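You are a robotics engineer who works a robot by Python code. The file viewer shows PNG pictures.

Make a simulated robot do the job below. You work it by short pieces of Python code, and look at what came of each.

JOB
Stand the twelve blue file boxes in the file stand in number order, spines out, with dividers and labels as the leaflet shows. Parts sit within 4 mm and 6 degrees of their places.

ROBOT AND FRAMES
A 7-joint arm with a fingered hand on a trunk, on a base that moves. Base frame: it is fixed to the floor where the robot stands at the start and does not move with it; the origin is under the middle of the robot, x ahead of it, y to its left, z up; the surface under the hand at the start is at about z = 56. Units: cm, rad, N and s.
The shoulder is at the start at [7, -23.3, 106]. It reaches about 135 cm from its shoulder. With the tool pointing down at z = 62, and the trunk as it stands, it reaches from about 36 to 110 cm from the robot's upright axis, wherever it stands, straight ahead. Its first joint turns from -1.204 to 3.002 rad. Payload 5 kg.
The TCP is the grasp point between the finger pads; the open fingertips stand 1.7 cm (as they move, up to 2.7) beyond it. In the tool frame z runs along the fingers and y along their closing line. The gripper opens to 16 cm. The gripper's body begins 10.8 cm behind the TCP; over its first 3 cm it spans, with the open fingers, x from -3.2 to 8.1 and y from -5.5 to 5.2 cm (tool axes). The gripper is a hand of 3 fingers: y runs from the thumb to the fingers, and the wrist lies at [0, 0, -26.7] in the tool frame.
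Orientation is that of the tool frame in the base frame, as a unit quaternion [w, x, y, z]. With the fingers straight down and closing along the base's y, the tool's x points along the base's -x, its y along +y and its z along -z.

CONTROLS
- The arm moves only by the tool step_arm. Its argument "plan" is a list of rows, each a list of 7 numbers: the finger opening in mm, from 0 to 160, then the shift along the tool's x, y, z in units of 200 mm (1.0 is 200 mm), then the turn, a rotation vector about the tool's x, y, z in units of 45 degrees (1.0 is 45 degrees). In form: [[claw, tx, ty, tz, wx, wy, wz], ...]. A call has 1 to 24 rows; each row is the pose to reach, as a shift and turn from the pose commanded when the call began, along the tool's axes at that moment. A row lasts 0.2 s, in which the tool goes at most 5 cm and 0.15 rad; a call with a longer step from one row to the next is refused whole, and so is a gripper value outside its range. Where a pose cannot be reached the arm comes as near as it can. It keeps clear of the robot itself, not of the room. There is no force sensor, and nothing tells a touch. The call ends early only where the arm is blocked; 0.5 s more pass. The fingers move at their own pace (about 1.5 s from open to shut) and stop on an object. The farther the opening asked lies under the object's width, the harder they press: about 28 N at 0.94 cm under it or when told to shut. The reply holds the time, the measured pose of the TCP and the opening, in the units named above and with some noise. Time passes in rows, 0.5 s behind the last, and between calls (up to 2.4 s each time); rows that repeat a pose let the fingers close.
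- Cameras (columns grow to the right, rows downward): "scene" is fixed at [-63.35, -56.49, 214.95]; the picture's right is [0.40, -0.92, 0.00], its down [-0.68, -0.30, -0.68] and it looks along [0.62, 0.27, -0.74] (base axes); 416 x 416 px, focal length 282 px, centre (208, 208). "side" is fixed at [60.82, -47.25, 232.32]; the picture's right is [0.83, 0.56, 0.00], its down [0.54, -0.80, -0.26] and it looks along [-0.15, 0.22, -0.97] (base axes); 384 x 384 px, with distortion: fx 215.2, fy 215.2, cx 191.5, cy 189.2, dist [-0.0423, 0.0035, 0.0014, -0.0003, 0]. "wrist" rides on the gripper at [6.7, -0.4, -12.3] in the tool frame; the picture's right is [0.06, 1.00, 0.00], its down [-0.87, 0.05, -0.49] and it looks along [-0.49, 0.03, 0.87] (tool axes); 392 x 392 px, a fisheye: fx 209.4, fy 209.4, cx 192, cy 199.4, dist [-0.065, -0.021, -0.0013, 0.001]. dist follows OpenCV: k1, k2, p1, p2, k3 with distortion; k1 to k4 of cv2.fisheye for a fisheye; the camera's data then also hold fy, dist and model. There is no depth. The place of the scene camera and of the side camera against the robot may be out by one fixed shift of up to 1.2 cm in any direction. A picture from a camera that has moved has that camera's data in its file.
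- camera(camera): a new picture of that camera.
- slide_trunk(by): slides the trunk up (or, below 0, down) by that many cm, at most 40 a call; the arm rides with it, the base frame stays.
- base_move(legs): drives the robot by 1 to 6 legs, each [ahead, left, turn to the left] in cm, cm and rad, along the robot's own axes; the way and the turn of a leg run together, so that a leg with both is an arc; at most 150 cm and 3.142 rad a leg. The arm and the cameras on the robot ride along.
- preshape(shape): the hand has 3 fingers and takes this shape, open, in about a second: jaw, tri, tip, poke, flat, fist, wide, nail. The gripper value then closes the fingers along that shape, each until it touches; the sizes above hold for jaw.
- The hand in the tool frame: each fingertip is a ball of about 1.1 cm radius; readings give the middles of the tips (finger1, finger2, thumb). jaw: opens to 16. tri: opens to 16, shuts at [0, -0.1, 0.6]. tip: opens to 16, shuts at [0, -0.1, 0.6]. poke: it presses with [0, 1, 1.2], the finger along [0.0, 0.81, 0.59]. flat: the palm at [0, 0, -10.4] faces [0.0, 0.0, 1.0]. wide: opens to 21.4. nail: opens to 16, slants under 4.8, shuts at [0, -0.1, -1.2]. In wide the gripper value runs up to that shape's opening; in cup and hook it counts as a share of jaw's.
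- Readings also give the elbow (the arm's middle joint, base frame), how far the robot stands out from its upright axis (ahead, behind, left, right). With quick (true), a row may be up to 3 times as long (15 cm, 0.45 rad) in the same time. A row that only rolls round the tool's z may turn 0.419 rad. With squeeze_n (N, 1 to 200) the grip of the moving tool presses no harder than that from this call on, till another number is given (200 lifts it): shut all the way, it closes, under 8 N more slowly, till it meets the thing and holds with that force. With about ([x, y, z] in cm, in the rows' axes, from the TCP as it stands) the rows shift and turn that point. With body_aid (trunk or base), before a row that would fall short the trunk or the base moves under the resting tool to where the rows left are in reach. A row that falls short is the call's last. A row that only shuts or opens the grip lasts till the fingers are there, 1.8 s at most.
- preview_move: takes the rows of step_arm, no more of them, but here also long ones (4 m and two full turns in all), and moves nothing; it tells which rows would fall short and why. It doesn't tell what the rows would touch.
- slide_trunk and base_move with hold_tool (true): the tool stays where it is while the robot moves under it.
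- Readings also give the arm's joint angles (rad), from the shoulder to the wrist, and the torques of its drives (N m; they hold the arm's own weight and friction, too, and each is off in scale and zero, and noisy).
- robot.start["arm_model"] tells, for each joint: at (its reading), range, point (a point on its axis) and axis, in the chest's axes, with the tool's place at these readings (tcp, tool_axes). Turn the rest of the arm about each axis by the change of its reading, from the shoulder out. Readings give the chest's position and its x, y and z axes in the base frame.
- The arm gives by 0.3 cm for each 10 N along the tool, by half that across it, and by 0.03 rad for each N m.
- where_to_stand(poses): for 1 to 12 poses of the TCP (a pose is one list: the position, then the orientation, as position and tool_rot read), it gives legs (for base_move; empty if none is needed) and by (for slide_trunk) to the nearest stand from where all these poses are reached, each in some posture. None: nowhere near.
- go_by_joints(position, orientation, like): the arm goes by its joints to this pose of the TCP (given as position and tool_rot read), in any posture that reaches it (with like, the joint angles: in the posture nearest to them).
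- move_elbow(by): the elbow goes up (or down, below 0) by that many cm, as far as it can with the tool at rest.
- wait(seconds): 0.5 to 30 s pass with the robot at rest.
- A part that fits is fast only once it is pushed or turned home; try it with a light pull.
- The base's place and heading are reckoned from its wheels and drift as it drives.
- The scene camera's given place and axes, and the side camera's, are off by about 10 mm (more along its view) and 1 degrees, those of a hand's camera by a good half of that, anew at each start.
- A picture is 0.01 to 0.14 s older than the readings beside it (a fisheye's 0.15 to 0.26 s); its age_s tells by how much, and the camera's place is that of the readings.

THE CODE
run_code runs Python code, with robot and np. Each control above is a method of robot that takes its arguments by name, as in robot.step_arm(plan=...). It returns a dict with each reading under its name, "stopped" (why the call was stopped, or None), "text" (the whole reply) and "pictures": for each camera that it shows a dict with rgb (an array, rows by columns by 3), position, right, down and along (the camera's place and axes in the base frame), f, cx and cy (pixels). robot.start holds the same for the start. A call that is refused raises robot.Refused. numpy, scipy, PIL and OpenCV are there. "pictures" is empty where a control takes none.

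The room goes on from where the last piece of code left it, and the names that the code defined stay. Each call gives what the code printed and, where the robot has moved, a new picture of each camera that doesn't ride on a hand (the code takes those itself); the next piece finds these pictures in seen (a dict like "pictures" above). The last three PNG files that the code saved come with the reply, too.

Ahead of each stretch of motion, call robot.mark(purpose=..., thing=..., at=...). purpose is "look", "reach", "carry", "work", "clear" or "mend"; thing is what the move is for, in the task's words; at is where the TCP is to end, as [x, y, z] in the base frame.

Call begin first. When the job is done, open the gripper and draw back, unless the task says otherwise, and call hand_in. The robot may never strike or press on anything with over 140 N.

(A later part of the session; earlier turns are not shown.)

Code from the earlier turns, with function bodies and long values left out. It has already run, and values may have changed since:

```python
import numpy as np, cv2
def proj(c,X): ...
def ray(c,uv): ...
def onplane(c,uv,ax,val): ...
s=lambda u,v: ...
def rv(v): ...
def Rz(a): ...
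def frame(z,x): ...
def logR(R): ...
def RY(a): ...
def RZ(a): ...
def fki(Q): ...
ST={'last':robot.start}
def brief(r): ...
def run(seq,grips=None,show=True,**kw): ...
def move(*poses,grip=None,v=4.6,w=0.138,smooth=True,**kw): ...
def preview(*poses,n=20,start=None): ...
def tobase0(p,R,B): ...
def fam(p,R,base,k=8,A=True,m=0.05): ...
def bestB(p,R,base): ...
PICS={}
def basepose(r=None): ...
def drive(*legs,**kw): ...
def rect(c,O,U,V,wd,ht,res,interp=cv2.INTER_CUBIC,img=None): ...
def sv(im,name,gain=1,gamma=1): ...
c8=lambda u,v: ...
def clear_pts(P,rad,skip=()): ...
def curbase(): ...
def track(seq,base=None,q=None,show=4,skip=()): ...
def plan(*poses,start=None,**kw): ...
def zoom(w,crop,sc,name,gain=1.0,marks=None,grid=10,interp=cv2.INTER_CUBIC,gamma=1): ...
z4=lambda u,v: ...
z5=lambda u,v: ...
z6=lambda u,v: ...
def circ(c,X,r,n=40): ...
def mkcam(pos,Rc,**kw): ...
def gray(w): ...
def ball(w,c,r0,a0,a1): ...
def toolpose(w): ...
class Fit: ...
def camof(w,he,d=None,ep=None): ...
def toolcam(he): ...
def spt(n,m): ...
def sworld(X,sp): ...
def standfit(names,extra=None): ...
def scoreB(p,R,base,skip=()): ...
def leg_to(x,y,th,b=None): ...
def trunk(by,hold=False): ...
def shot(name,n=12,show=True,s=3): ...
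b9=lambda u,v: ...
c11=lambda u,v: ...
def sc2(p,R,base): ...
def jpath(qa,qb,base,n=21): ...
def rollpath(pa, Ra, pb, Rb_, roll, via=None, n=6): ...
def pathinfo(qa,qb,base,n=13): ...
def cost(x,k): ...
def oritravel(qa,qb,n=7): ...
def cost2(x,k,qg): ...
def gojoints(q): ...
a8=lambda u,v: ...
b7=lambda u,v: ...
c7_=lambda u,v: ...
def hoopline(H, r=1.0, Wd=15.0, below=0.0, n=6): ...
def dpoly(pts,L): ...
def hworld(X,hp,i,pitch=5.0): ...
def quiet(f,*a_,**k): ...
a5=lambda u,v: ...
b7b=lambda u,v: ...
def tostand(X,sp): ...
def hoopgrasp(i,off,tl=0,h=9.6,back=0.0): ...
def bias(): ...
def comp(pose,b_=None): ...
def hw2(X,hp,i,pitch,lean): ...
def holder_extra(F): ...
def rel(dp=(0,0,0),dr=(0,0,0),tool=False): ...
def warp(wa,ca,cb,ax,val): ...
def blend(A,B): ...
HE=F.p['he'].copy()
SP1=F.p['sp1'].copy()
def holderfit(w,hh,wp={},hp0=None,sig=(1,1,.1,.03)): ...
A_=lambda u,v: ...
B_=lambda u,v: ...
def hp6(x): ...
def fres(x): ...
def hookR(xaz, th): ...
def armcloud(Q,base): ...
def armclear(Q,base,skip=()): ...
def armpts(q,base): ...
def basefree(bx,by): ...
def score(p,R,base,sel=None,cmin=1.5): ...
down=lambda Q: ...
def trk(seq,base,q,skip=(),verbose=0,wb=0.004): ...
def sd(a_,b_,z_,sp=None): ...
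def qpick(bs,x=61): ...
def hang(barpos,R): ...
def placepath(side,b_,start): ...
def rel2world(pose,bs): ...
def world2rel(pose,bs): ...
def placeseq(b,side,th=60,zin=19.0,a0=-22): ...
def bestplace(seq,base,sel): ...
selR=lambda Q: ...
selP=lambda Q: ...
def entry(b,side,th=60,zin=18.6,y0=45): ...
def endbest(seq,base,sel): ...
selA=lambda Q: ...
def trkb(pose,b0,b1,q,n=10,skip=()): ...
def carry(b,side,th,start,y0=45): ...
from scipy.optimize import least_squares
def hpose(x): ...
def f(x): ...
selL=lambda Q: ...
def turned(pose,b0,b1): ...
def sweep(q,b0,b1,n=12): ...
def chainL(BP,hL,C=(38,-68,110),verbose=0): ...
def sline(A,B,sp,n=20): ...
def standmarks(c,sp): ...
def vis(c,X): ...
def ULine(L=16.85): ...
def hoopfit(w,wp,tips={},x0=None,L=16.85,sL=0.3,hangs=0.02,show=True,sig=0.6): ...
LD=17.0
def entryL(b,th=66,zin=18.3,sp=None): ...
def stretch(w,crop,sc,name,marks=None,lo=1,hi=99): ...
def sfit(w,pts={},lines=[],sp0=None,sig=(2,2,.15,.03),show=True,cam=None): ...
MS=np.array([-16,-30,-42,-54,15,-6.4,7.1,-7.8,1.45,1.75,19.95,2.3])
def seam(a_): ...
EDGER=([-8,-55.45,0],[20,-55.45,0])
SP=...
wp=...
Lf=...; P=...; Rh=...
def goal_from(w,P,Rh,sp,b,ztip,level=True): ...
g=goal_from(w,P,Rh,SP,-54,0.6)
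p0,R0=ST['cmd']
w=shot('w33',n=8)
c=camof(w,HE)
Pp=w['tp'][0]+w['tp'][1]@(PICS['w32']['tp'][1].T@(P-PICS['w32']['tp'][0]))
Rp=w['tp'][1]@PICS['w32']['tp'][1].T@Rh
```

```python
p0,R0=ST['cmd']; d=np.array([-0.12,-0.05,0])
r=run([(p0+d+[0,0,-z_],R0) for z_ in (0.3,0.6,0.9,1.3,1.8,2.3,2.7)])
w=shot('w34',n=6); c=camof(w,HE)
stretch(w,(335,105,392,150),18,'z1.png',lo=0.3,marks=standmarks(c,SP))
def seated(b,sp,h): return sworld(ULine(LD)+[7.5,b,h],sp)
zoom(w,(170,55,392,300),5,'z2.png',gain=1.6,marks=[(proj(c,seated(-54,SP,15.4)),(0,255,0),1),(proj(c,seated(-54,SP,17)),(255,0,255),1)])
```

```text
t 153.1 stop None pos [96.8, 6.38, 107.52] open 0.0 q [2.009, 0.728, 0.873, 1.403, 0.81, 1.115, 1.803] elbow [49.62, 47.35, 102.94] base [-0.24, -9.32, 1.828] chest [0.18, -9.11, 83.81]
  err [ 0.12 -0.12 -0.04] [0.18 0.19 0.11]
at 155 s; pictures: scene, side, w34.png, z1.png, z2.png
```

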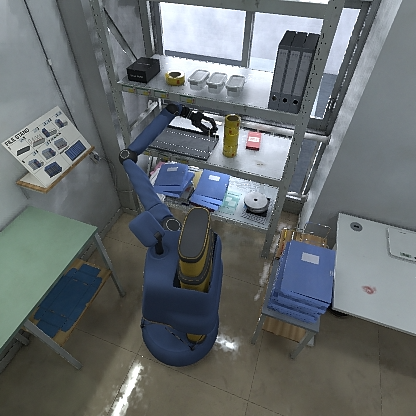

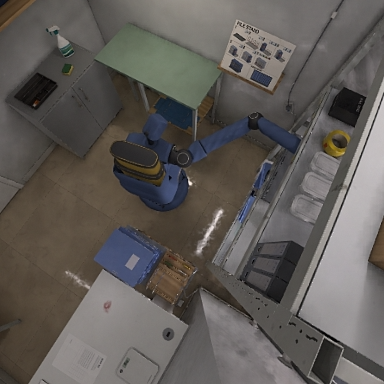

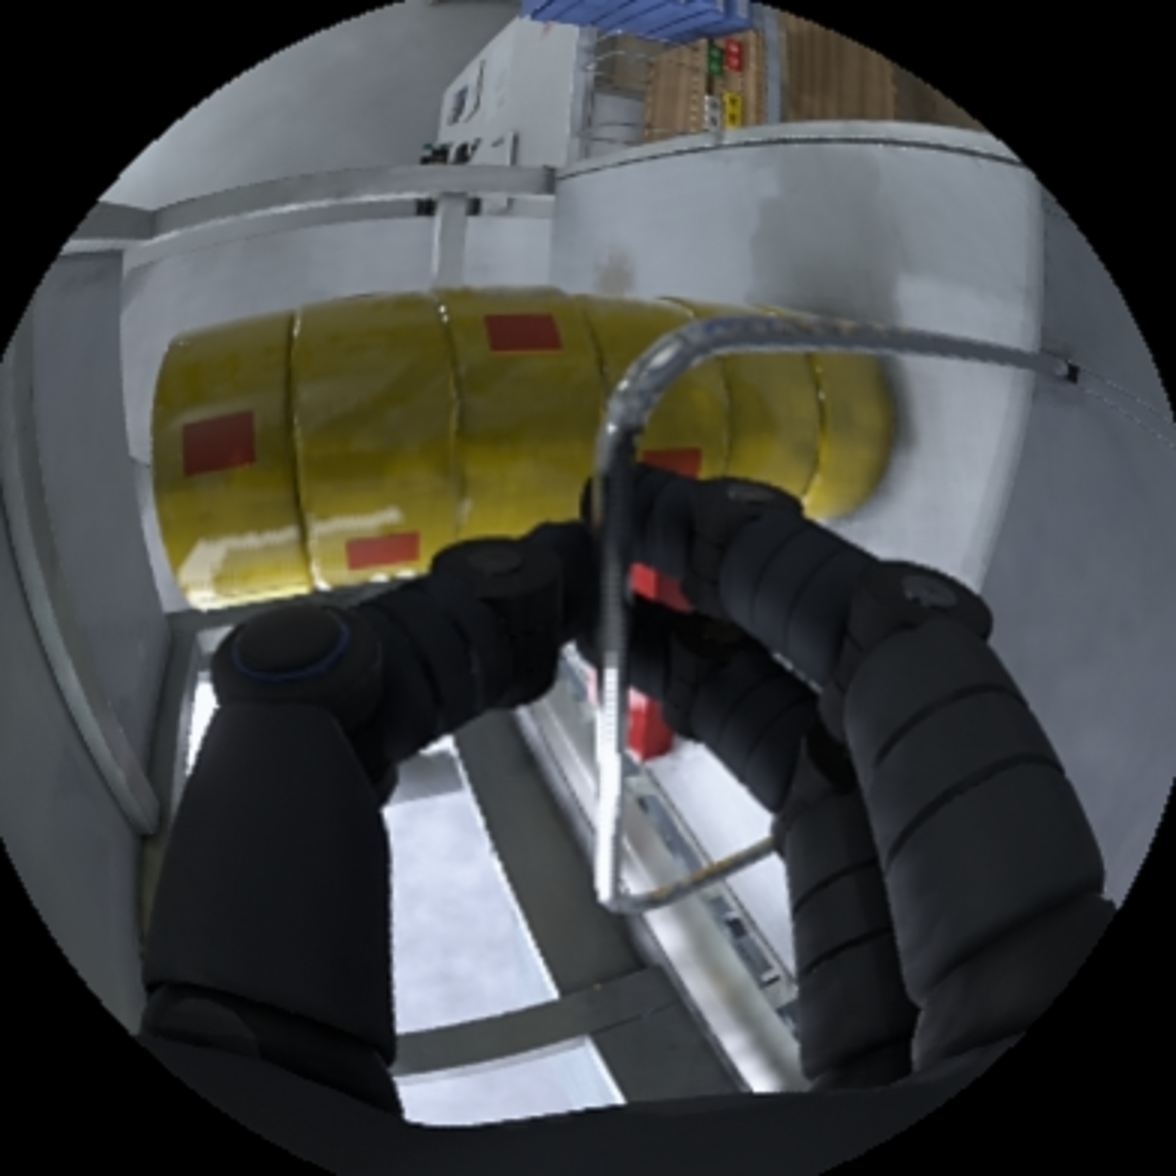

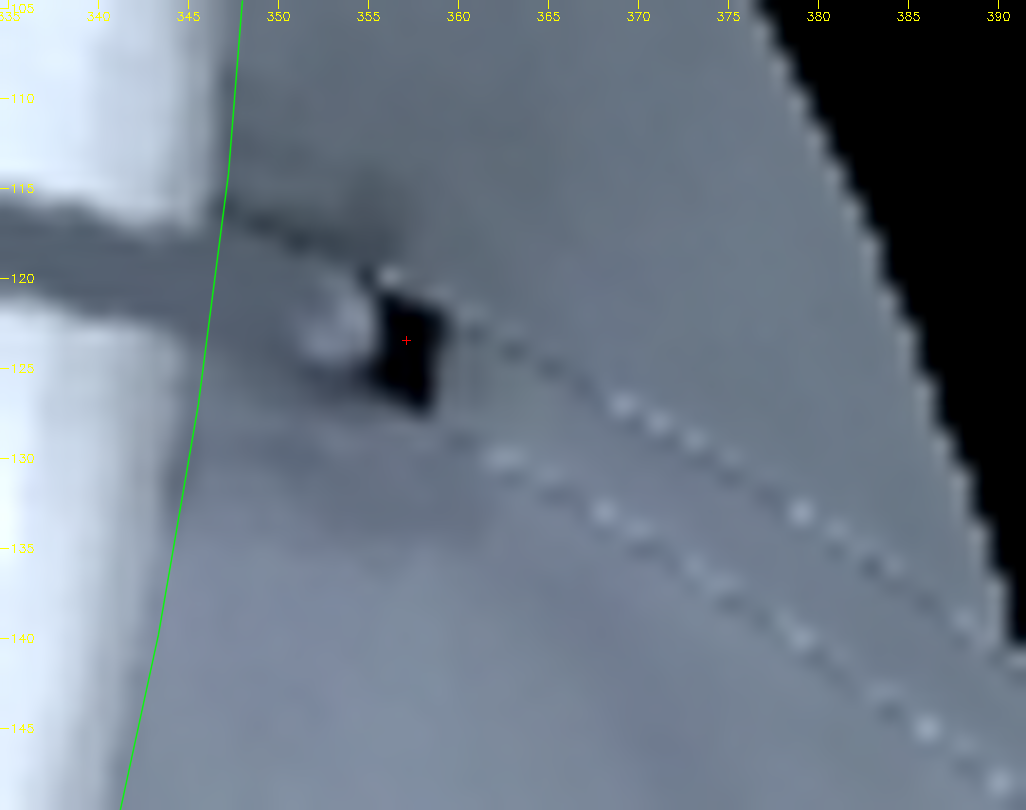

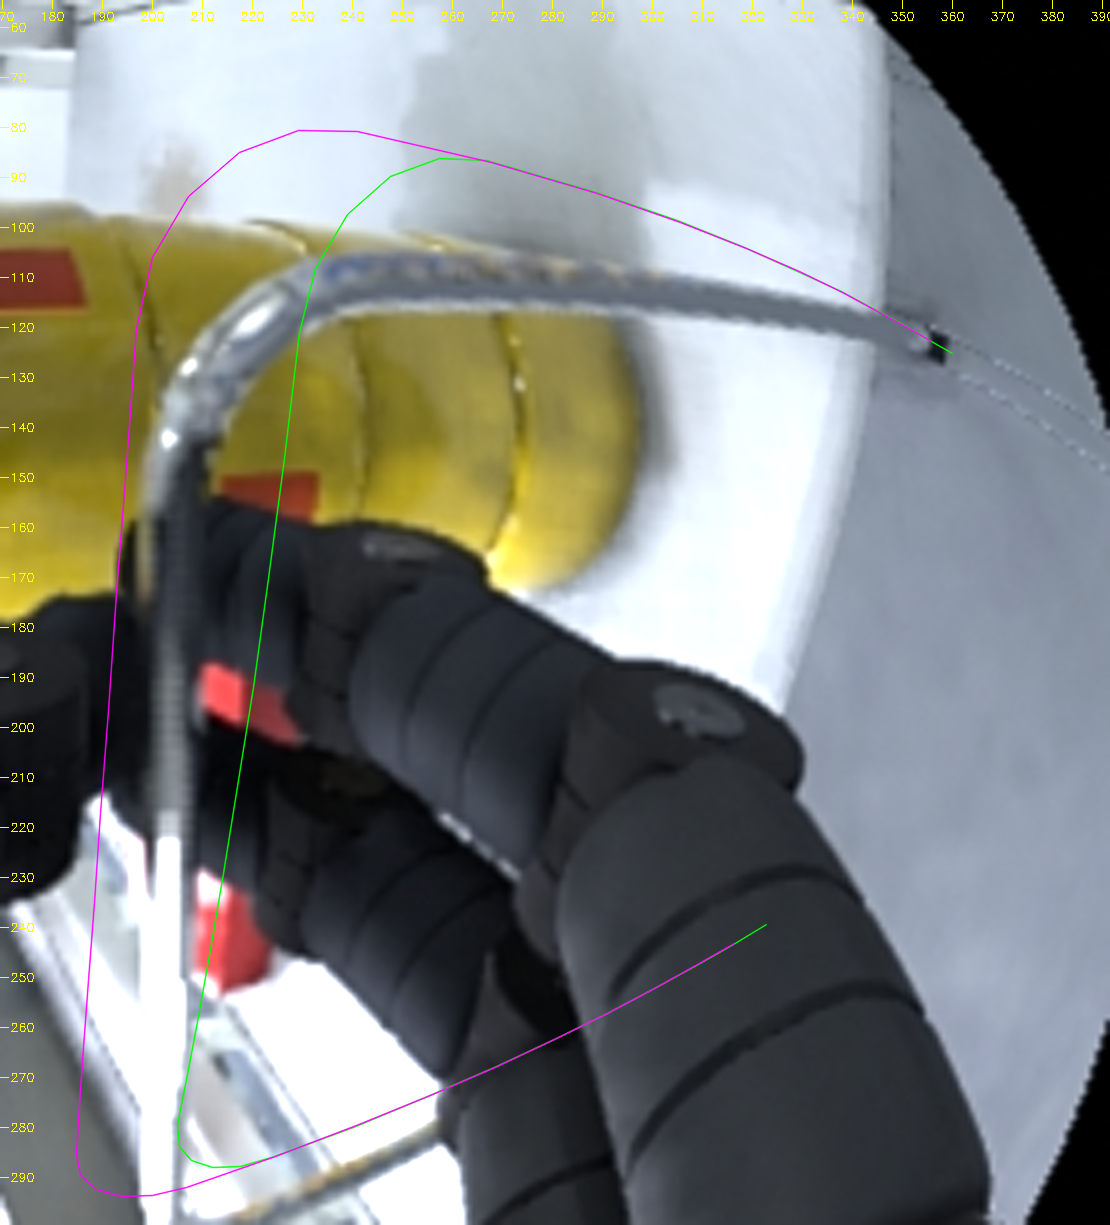

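```python
w=PICS['w34']
wp=np.array([(250,110.8),(270,111.3),(290,112.5),(310,114.3),(335,118.3),(340,119),(345,119.8),(235,112),(222,119),(211,129),(206,141),(204.3,155),(204,180),(204,200),(203.5,220),(203,245),(202.5,265),(202,285)]+[s(*p) for p in [(612,903),(640,902),(680,886),(720,867),(760,848)]])
P,Rh,Lf=hoopfit(w,wp,{1:(354.3,122.7)},L=17,sL=0.3,hangs=0.1)
print(' tips in stand',tostand([P+Rh@[7.5,0,-Lf],P+Rh@[-7.5,0,-Lf]],SP),'bar',tostand(P,SP))
c=camof(w,HE); zoom(w,(170,85,392,320),5,'z2.png',gain=1.6,marks=[(proj(c,ULine(Lf)@Rh.T+P),(0,255,0),1)])
print(tostand(onplane(c,[(353.3,122.4),(357.3,124)],2,SP[2]+.25),SP),tostand(onplane(c,[(357.3,124)],2,SP[2]),SP))
```

```text
seat [-2.    0.28 -2.84] L 17.16 rot(deg, about x,y,z) [ 1.97 -5.14 -0.98] rms 0.79 tips [ 89.67   8.06  91.88 104.57   9.18  90.54] sd [0.04 0.15 0.3  0.04 0.12 0.29]
 tips in stand [[  0.07 -54.35  -0.22]
 [ 15.   -54.18  -1.56]] bar [[  9.06 -53.65  16.19]]
[[  0.1  -54.25   0.25]
 [  0.06 -53.7    0.25]] [[  0.05 -53.8    0.  ]]
at 155 s; pictures: z2.png
```

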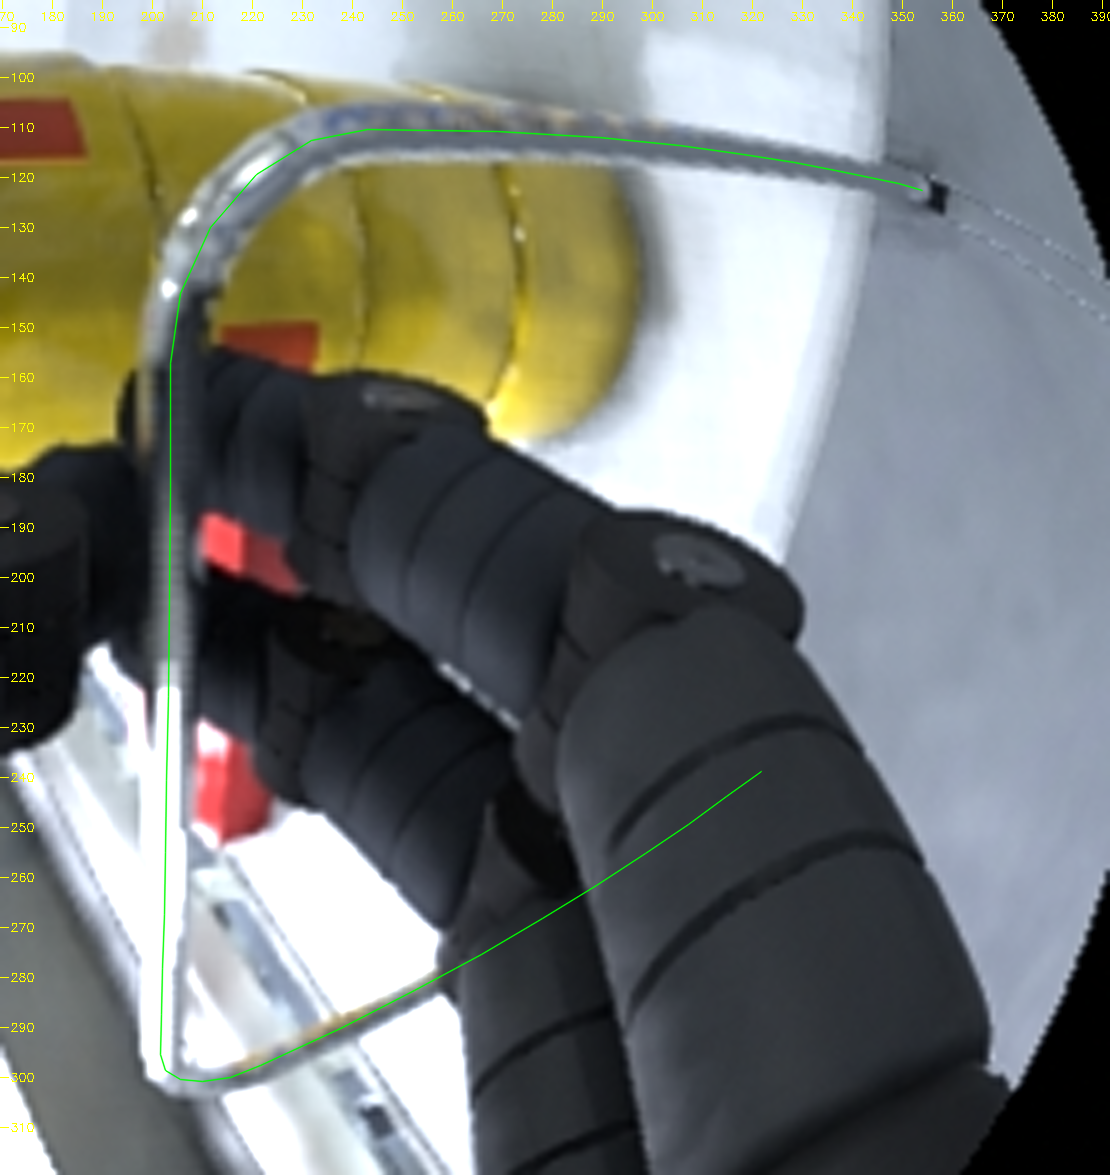

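```python
SEAT=np.array([0,1.31,-1.92])
def hoopframe(sp,pitch,sg=-1):
    # hoop frame with x along sg*a; pitch>0: rear end low
    return RZ(sp[3])@RY(np.radians(pitch))@frame([0,0,1],[sg,0,0])
w3=PICS['w33']; RREL=(w3['tp'][1].T@Rp)   # hoop axes in the tool frame while hanging
def toolfor(bar,Rh): 
    R=Rh@RREL.T; return (np.array(bar)-R@SEAT,R)
Rt=hoopframe(SP,5.0)
g1=toolfor(sworld([9.05,-53.75,15.75],SP),Rt); g2=toolfor(sworld([9.0,-53.93,16.75],SP),Rt)
e=np.array([0.2,0,-0.05]); p0,R0=ST['cmd']; print(g1[0]-p0,g2[0]-p0,np.degrees(logR(g1[1]@R0.T)))
robot.mark(purpose='mend',thing='divider',at=[float(x) for x in g2[0]])
mid=((p0+g1[0]-e)/2,rv(logR(g1[1]@R0.T)/2)@R0)
r=run([mid,(g1[0]-e,g1[1]),((g1[0]+g2[0])/2-e,g1[1]),(g2[0]-e,g2[1])])
w=shot('w35',n=6); c=camof(w,HE)
stretch(w,(335,105,392,150),18,'z1.png',lo=0.3,marks=standmarks(c,SP))
Pp=w['tp'][0]+w['tp'][1]@SEAT; Rp2=w['tp'][1]@RREL
zoom(w,(190,65,392,300),5,'z2.png',gain=1.6,marks=[(proj(c,ULine(17)@Rp2.T+Pp),(0,255,0),1)]+standmarks(c,SP))
print(tostand([Pp+Rp2@[7.5,0,-17],Pp+Rp2@[-7.5,0,-17]],SP))
```

```text
[2.17 0.48 0.78] [2.13 0.3  1.78] [-0.36  5.62  0.02]
t 156.9 stop None pos [98.99, 6.85, 109.32] open 0.0 q [2.101, 0.759, 0.85, 1.281, 0.826, 1.216, 1.759] elbow [51.56, 44.76, 105.76] base [-0.25, -9.32, 1.828] chest [0.21, -9.11, 83.81]
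  err [ 0.38  0.05 -0.07] [-0.1   0.4   0.16]
[[  0.13 -53.95   0.48]
 [ 15.07 -53.92  -0.92]]
at 159 s; pictures: scene, side, w35.png, z1.png, z2.png
```

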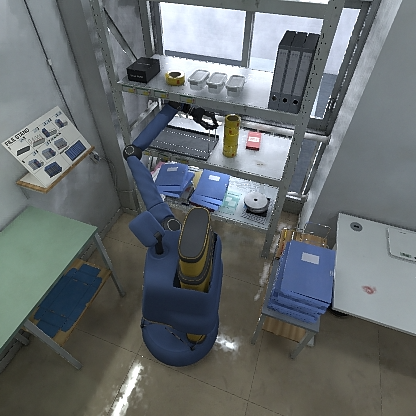

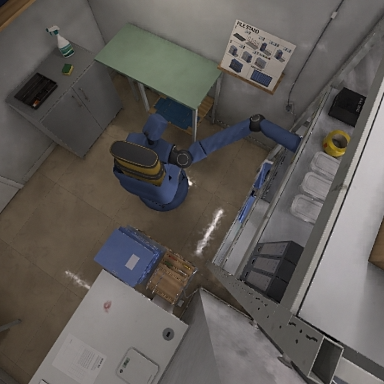

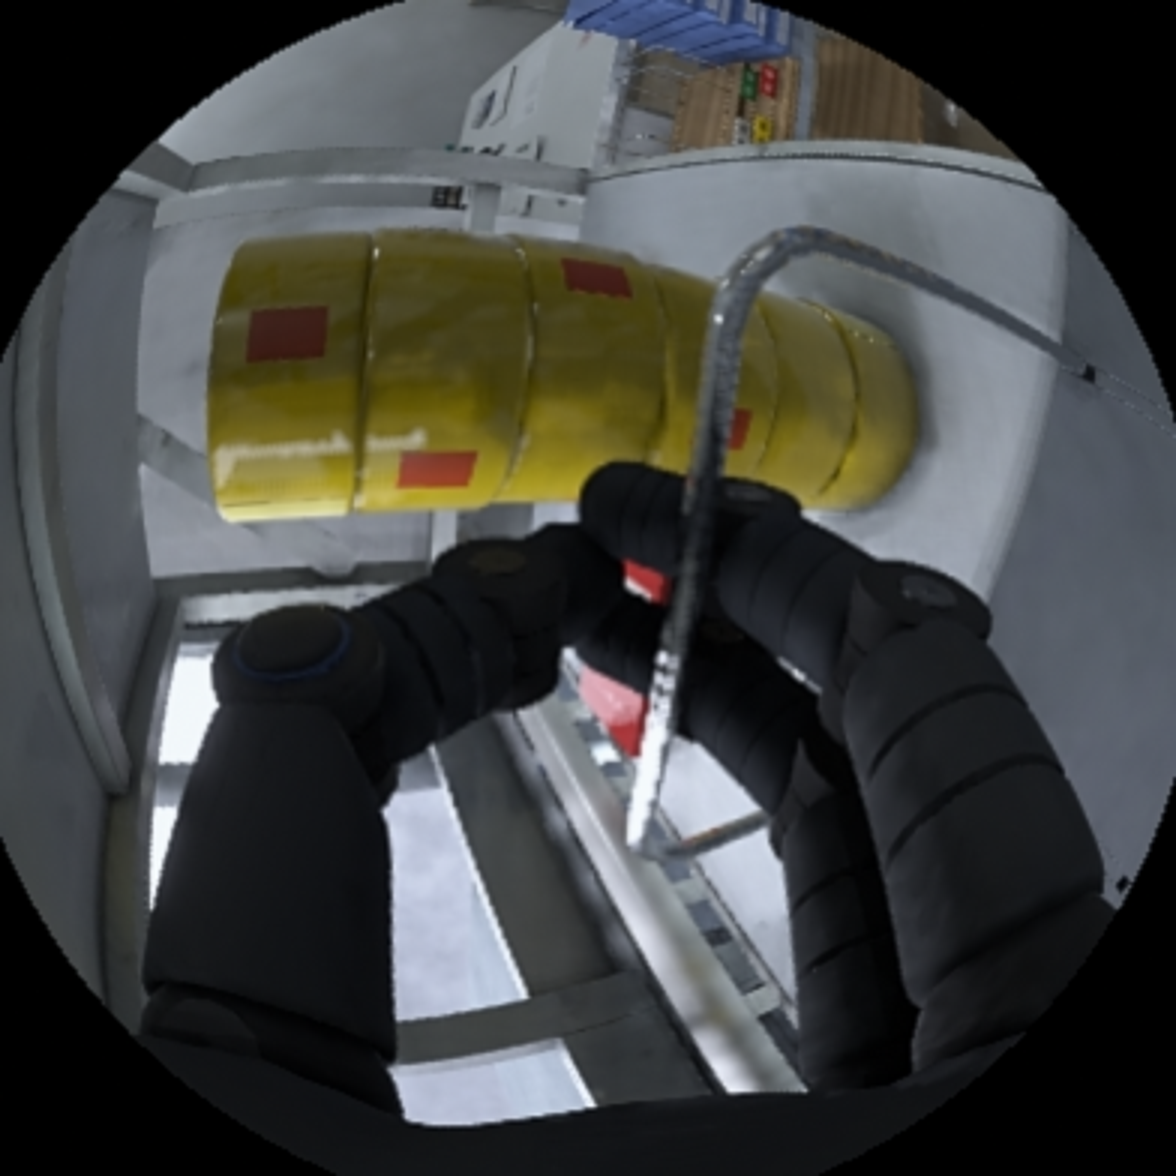

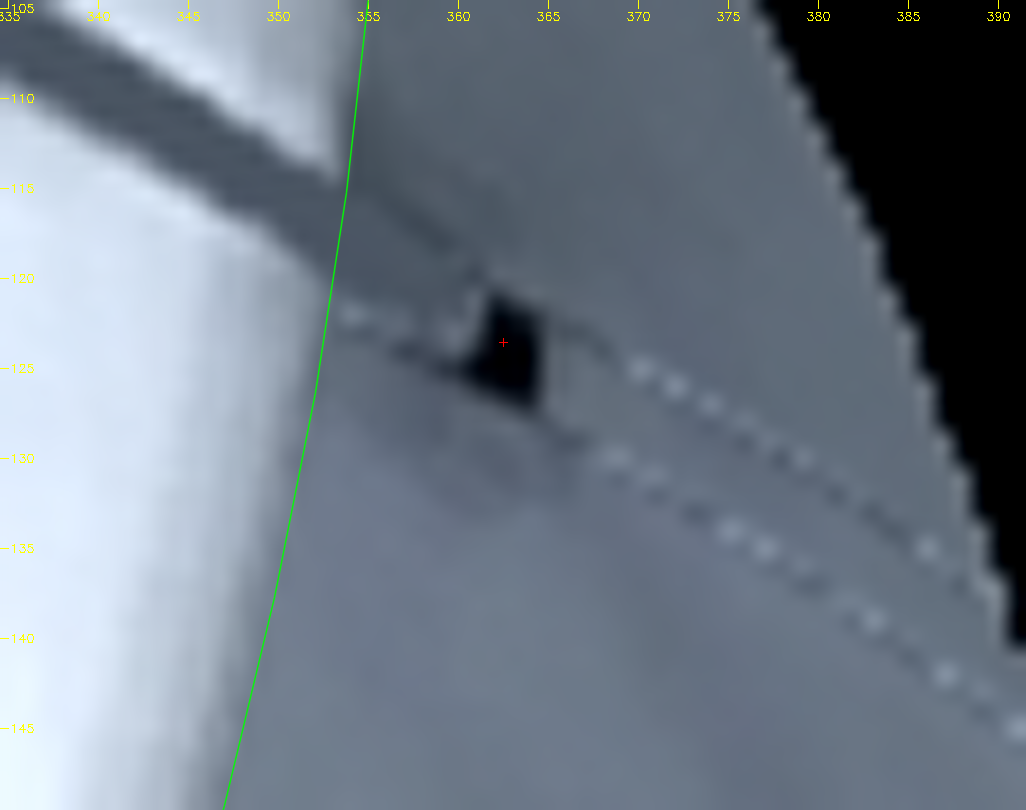

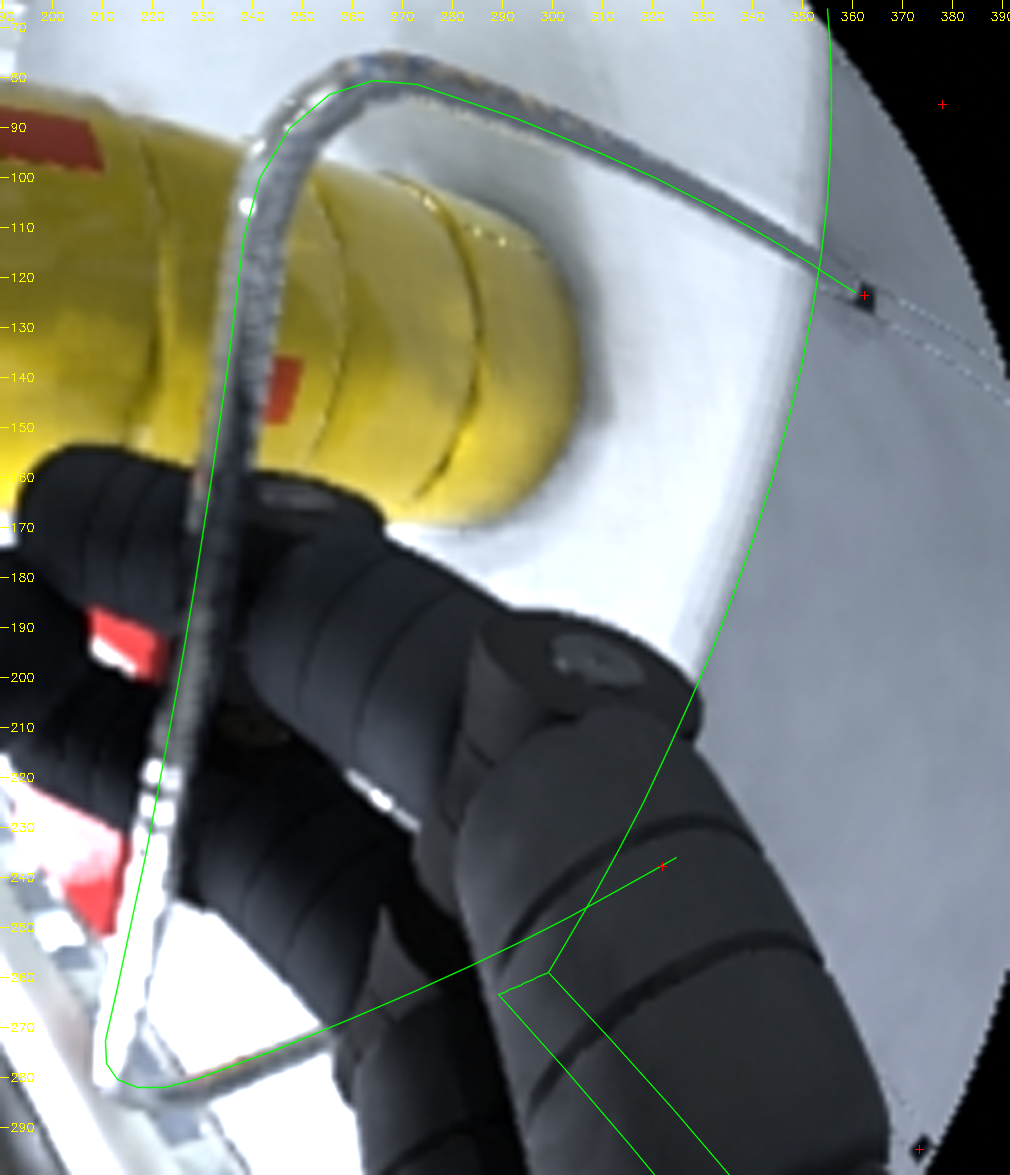

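```python
def hoopat(sp,b,zf,zr,da=0):
    pitch=np.degrees(np.arcsin((zf-zr)/15)); Rt=hoopframe(sp,pitch)
    return toolfor(sworld([7.5+da,b,(zf+zr)/2],sp)+Rt@[0,0,17],Rt)
e=np.array([0.25,0,-0.05]); seq=[]
for b_,zf,zr in [(-53.68,0.45,-0.9),(-53.65,0.1,-0.9),(-53.65,-0.25,-0.9),(-53.68,-0.7,-1.0),(-53.72,-1.2,-1.3),(-53.75,-1.8,-1.8),(-53.75,-2.2,-2.2)]:
    g=hoopat(SP,b_,zf,zr); seq.append((g[0]-e,g[1]))
r=run(seq)
w=shot('w36',n=6); c=camof(w,HE)
stretch(w,(335,105,392,150),18,'z1.png',lo=0.3,marks=standmarks(c,SP))
zoom(w,(170,55,392,310),5,'z2.png',gain=1.6,marks=[(proj(c,seated(-54,SP,15.4)),(0,255,0),1),(proj(c,seated(-54,SP,16)),(255,0,255),1)])
```

```text
t 162.7 stop None pos [97.31, 6.93, 107.44] open 0.0 q [2.021, 0.726, 0.881, 1.386, 0.798, 1.134, 1.791] elbow [49.82, 47.28, 103.37] base [-0.24, -9.32, 1.828] chest [0.19, -9.11, 83.81]
  err [ 0.3   0.05 -0.01] [0.09 0.44 0.18]
at 165 s; pictures: scene, side, w36.png, z1.png, z2.png
```

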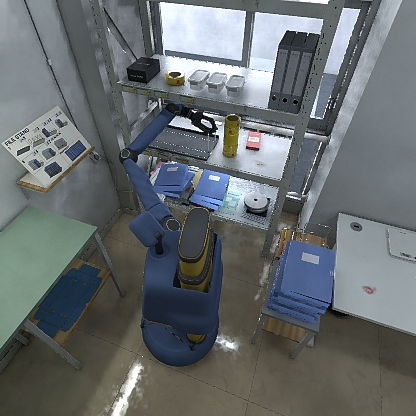

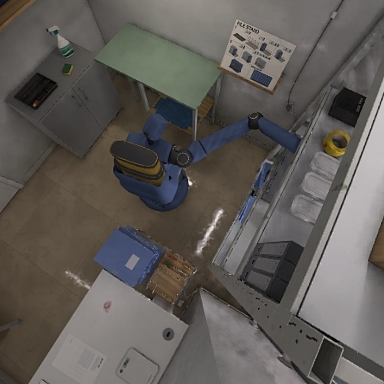

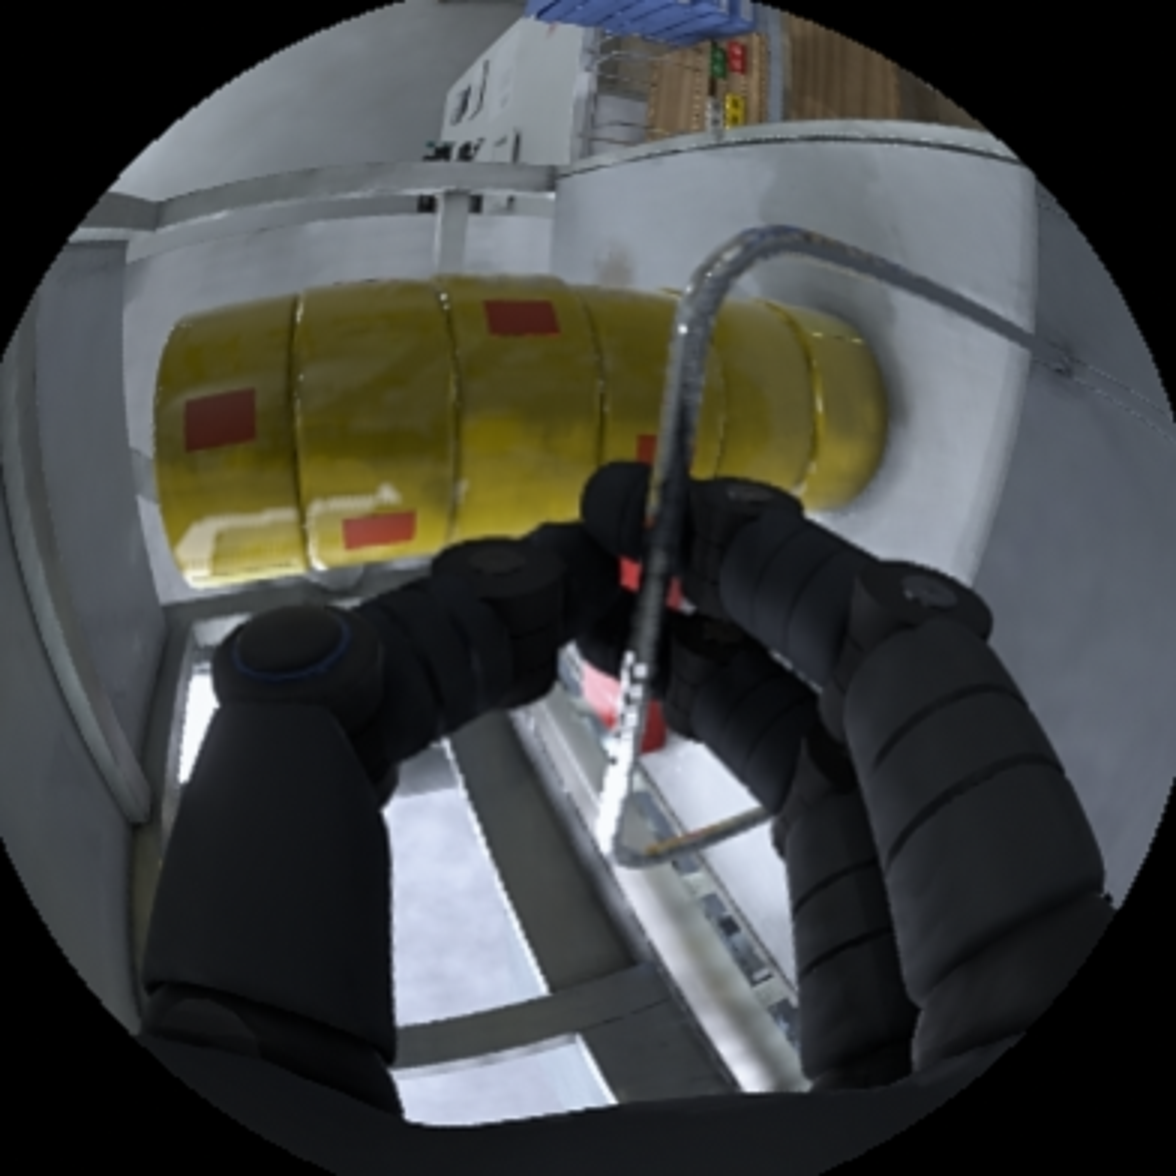

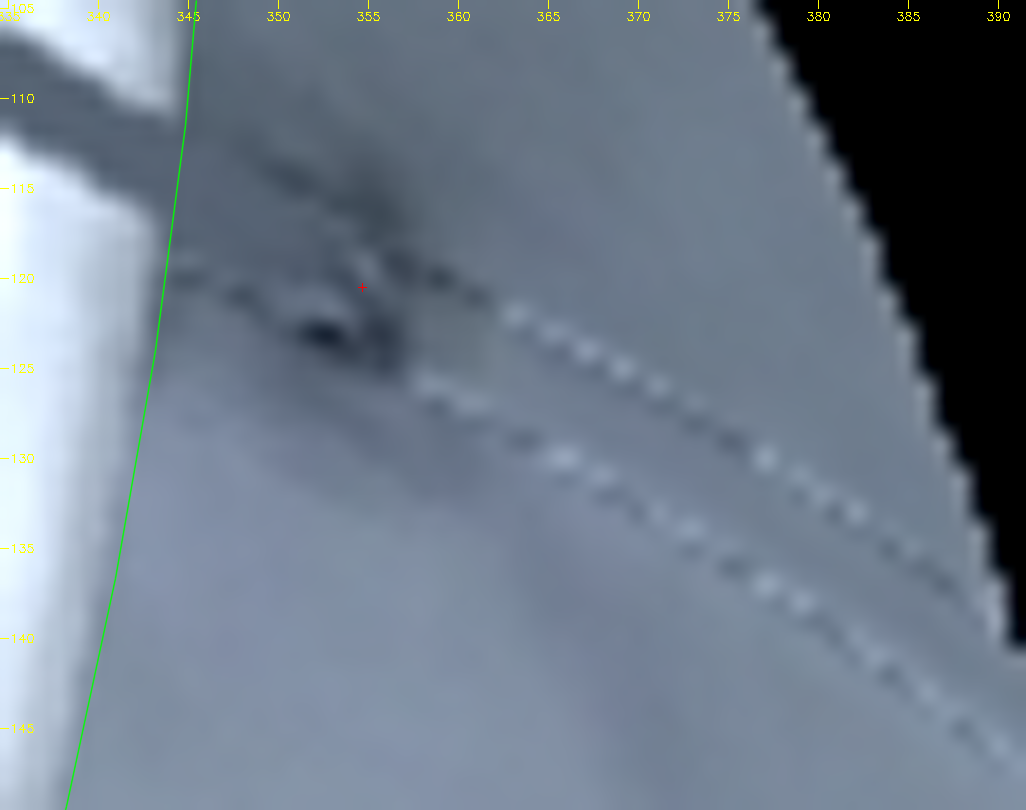

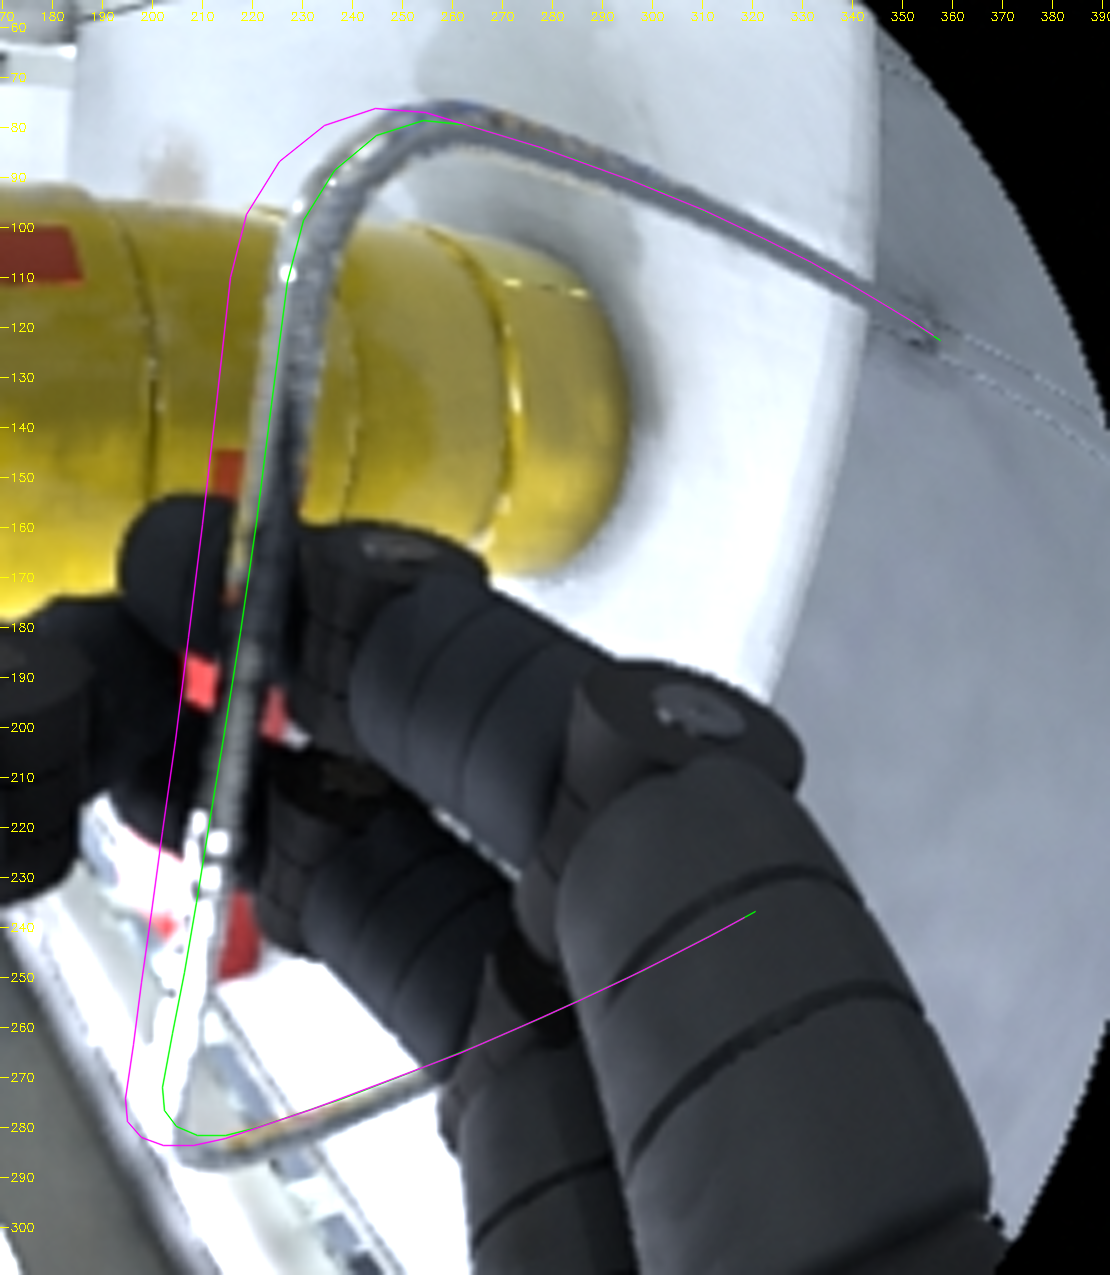

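```python
robot.mark(purpose='work',thing='divider',at=[float(x) for x in ST['cmd'][0]+[0,0,1]])
p0,R0=ST['cmd']; tq0=np.array(ST['last']['joint torques'])
r=run([(p0+[0,-0.1,0.5],R0),(p0+[0,-0.15,1.0],R0)]); print(r['fingertips'],np.array(r['joint torques'])-tq0)
w=shot('w37',n=4); c=camof(w,HE)
zoom(w,(170,55,392,310),5,'z2.png',gain=1.6,marks=[(proj(c,seated(-54,SP,15.25)),(0,255,0),1),(proj(c,seated(-54,SP,15.75)),(255,0,255),1)])
```

```text
t 165.9 stop None pos [97.28, 6.67, 108.38] open 0.0 q [2.037, 0.728, 0.867, 1.375, 0.798, 1.143, 1.784] elbow [49.67, 46.84, 103.96] base [-0.24, -9.32, 1.828] chest [0.19, -9.1, 83.8]
  err [ 0.27 -0.06 -0.07] [0.09 0.44 0.18]
[[1.48, 0.43, 0.63], [-1.47, 0.53, 0.61], [0.01, -0.58, 0.43]] [-0.23 -0.83 -0.05 -0.01 -0.49  0.14 -0.08]
at 167 s; pictures: scene, side, w37.png, z2.png
```

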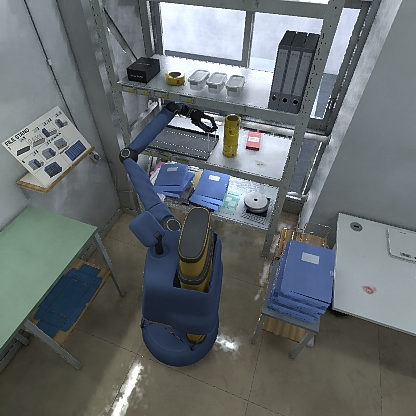

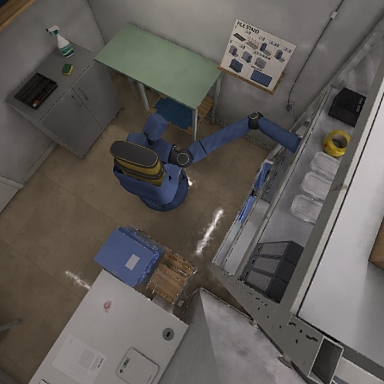

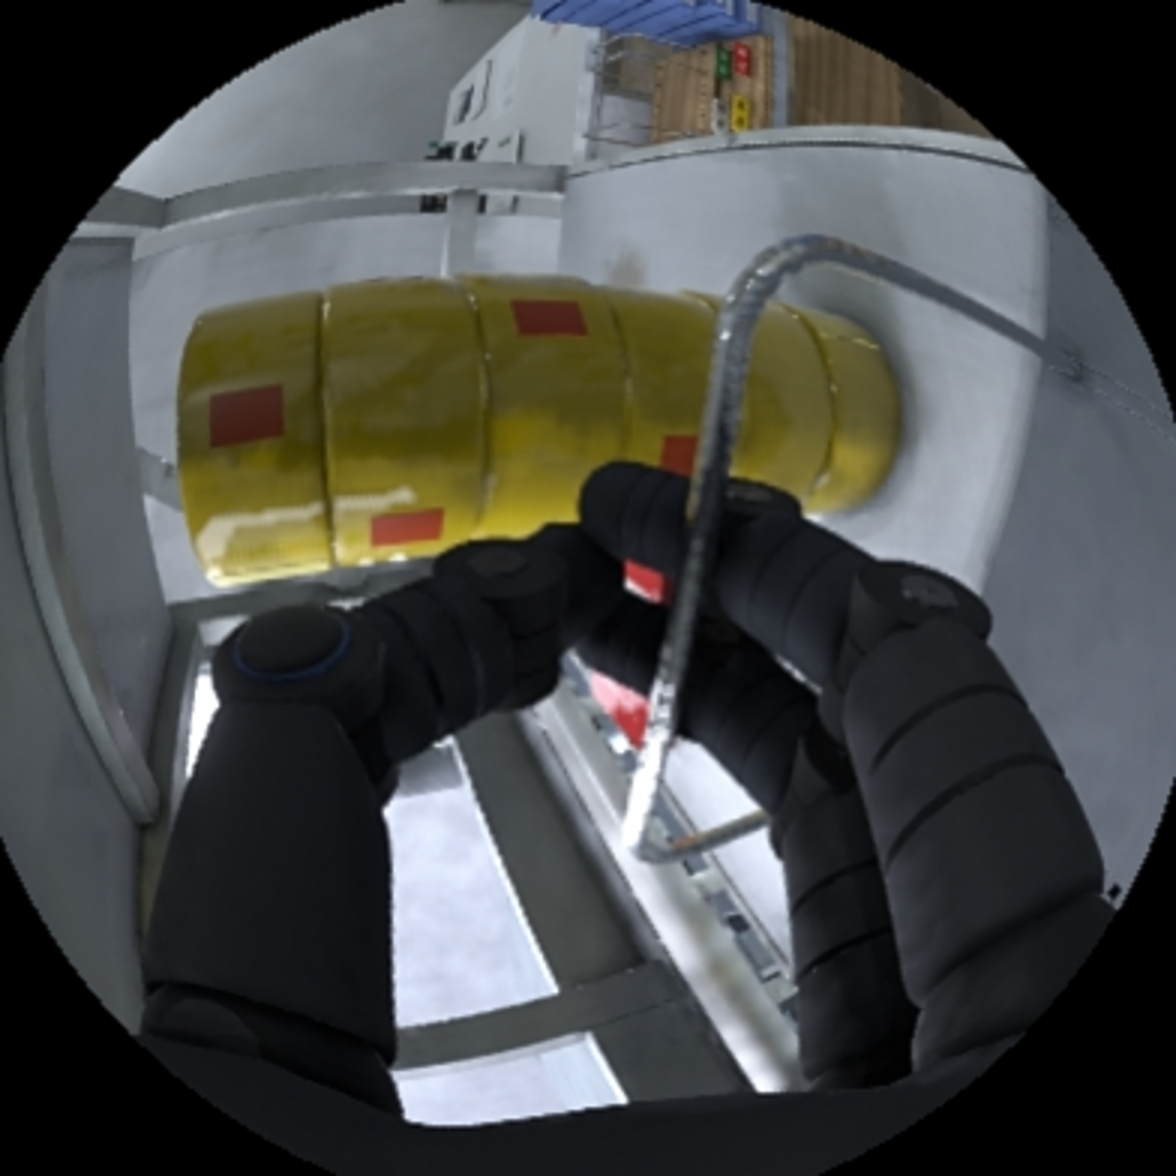

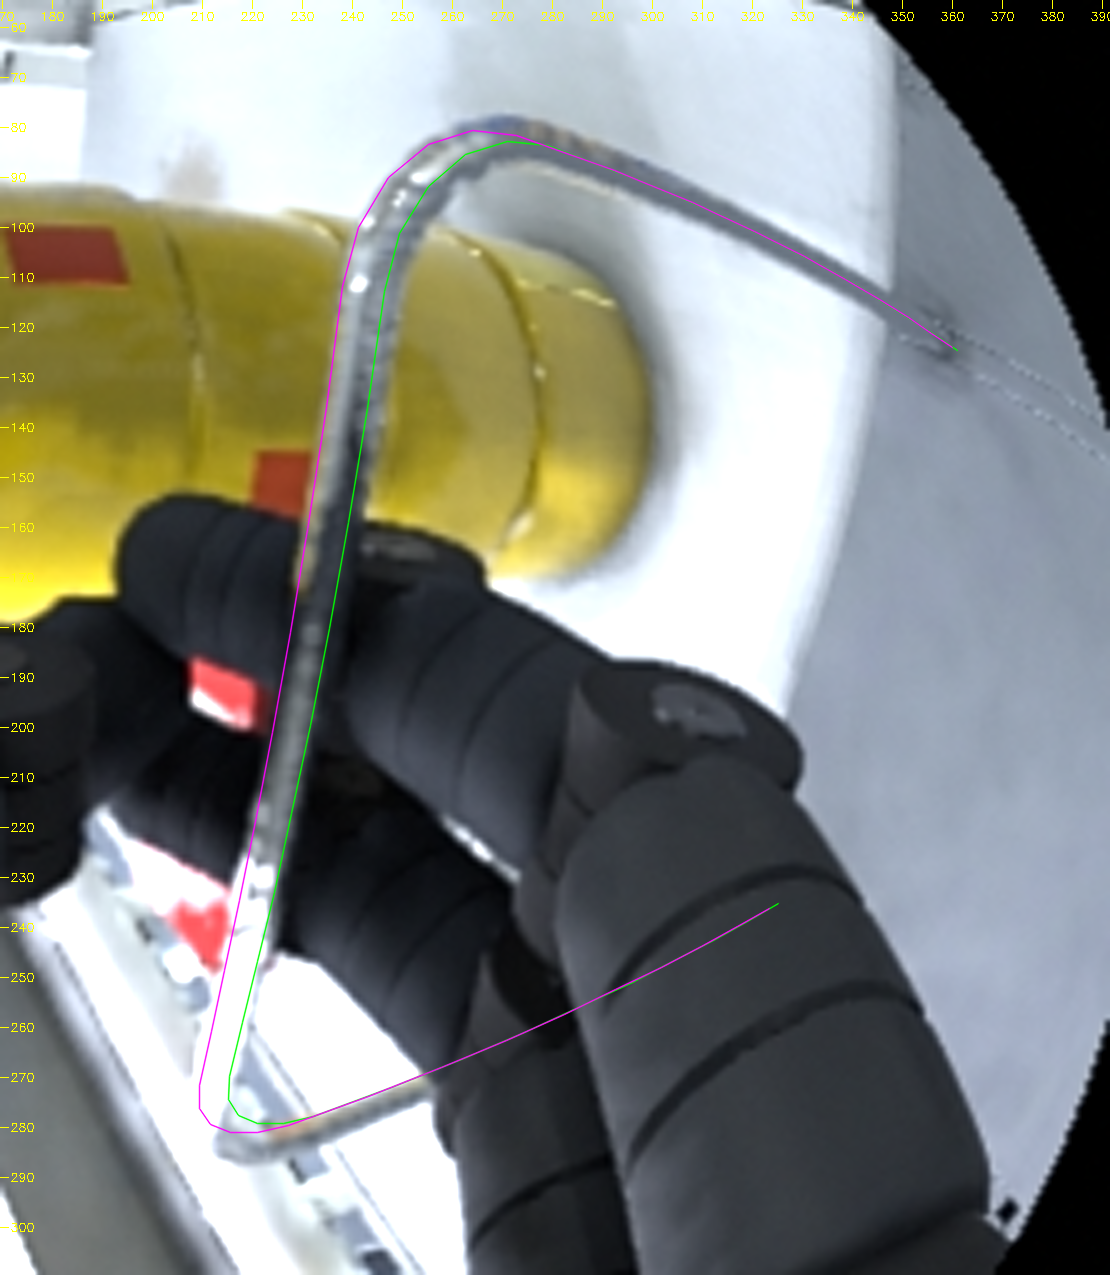

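```python
tc=toolcam(HE)
print(onplane(tc,[s(380,810),s(385,850),s(388,900),s(390,980),s(392,1050)],0,0.0))
print(onplane(tc,[s(210,720),s(180,800),s(155,900),s(145,970)],0,0.0))
# force estimate from the joint torques
def jac(q,pt_tool=(0,0,0)):
    P0,R0=[x[0] for x in fki(q)[:2]]; J=[]
    for i in range(7):
        d=np.zeros(7); d[i]=1e-4; P1,R1=[x[0] for x in fki(q+d)[:2]]; J.append((P1+R1@pt_tool-P0-R0@pt_tool)/1e-4/100)
    return Rz(basepose()[2])@np.array(J).T
print(jac(np.array(ST['last']['joint angles']),np.array([0,-3,-7.])))
```

```text
[[ 0.   -3.06 -6.54]
 [ 0.   -2.86 -7.2 ]
 [ 0.   -2.68 -7.96]
 [ 0.   -2.48 -9.06]
 [ 0.   -2.35 -9.97]]
[[  0.    -6.41  -5.24]
 [  0.    -6.14  -7.04]
 [  0.    -5.8   -8.86]
 [  0.    -5.58 -10.  ]]
[[ 0.08  0.21  0.22 -0.3  -0.02 -0.19 -0.03]
 [-0.3  -0.64  0.11 -0.46  0.05 -0.03 -0.  ]
 [-0.11 -0.34 -0.58 -0.21 -0.16  0.04  0.  ]]
at 167 s; pictures: none, as the robot has not moved
```

```python
def cylres(x,obs):
    out=[]
    for w_,pts in obs:
        c=camof(w_,HE); d=ray(c,pts); o=c['position']; n=d[:,:2]/np.linalg.norm(d[:,:2],axis=1,keepdims=True); v=x[:2]-o[:2]
        out+=list(np.abs(n[:,0]*v[1]-n[:,1]*v[0])-x[2])
    return np.array(out)
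obs=[(PICS['w37'],[s(*p) for p in [(230,305),(320,291),(400,279),(500,275),(600,284),(230,583),(300,574),(400,559)]]),
     (PICS['w31'],[s(*p) for p in [(400,828),(470,815),(540,797),(610,778),(570,675)]]),
     (PICS['w32'],[s(*p) for p in [(300,292),(400,281),(500,275),(600,280),(310,579),(400,569)]])]
o=least_squares(cylres,[98,-8,6],args=(obs,)); print(o.x,o.fun.round(2),tostand(np.r_[o.x[:2],100],SP))
c=camof(PICS['w37'],HE); d=ray(c,[s(178,430)])[0]; 
# nearest point of the top rim
from scipy.optimize import brentq
t=brentq(lambda t:np.linalg.norm((c['position']+t*d)[:2]-o.x[:2])-o.x[2],5,np.linalg.norm(o.x[:2]-c['position'][:2])/np.linalg.norm(d[:2])); print(tostand(c['position']+t*d,SP))
```

```text
[97.31 -4.86  5.05] [-0.11 -0.1   0.1   0.18 -0.   -0.    0.05  0.   -0.19 -0.   -0.05 -0.01 -0.14 -0.11 -0.03  0.12  0.11  0.06  0.13] [[  6.86 -67.74   7.9 ]]
[[  5.04 -63.02  26.03]]
at 167 s; pictures: none, as the robot has not moved
```

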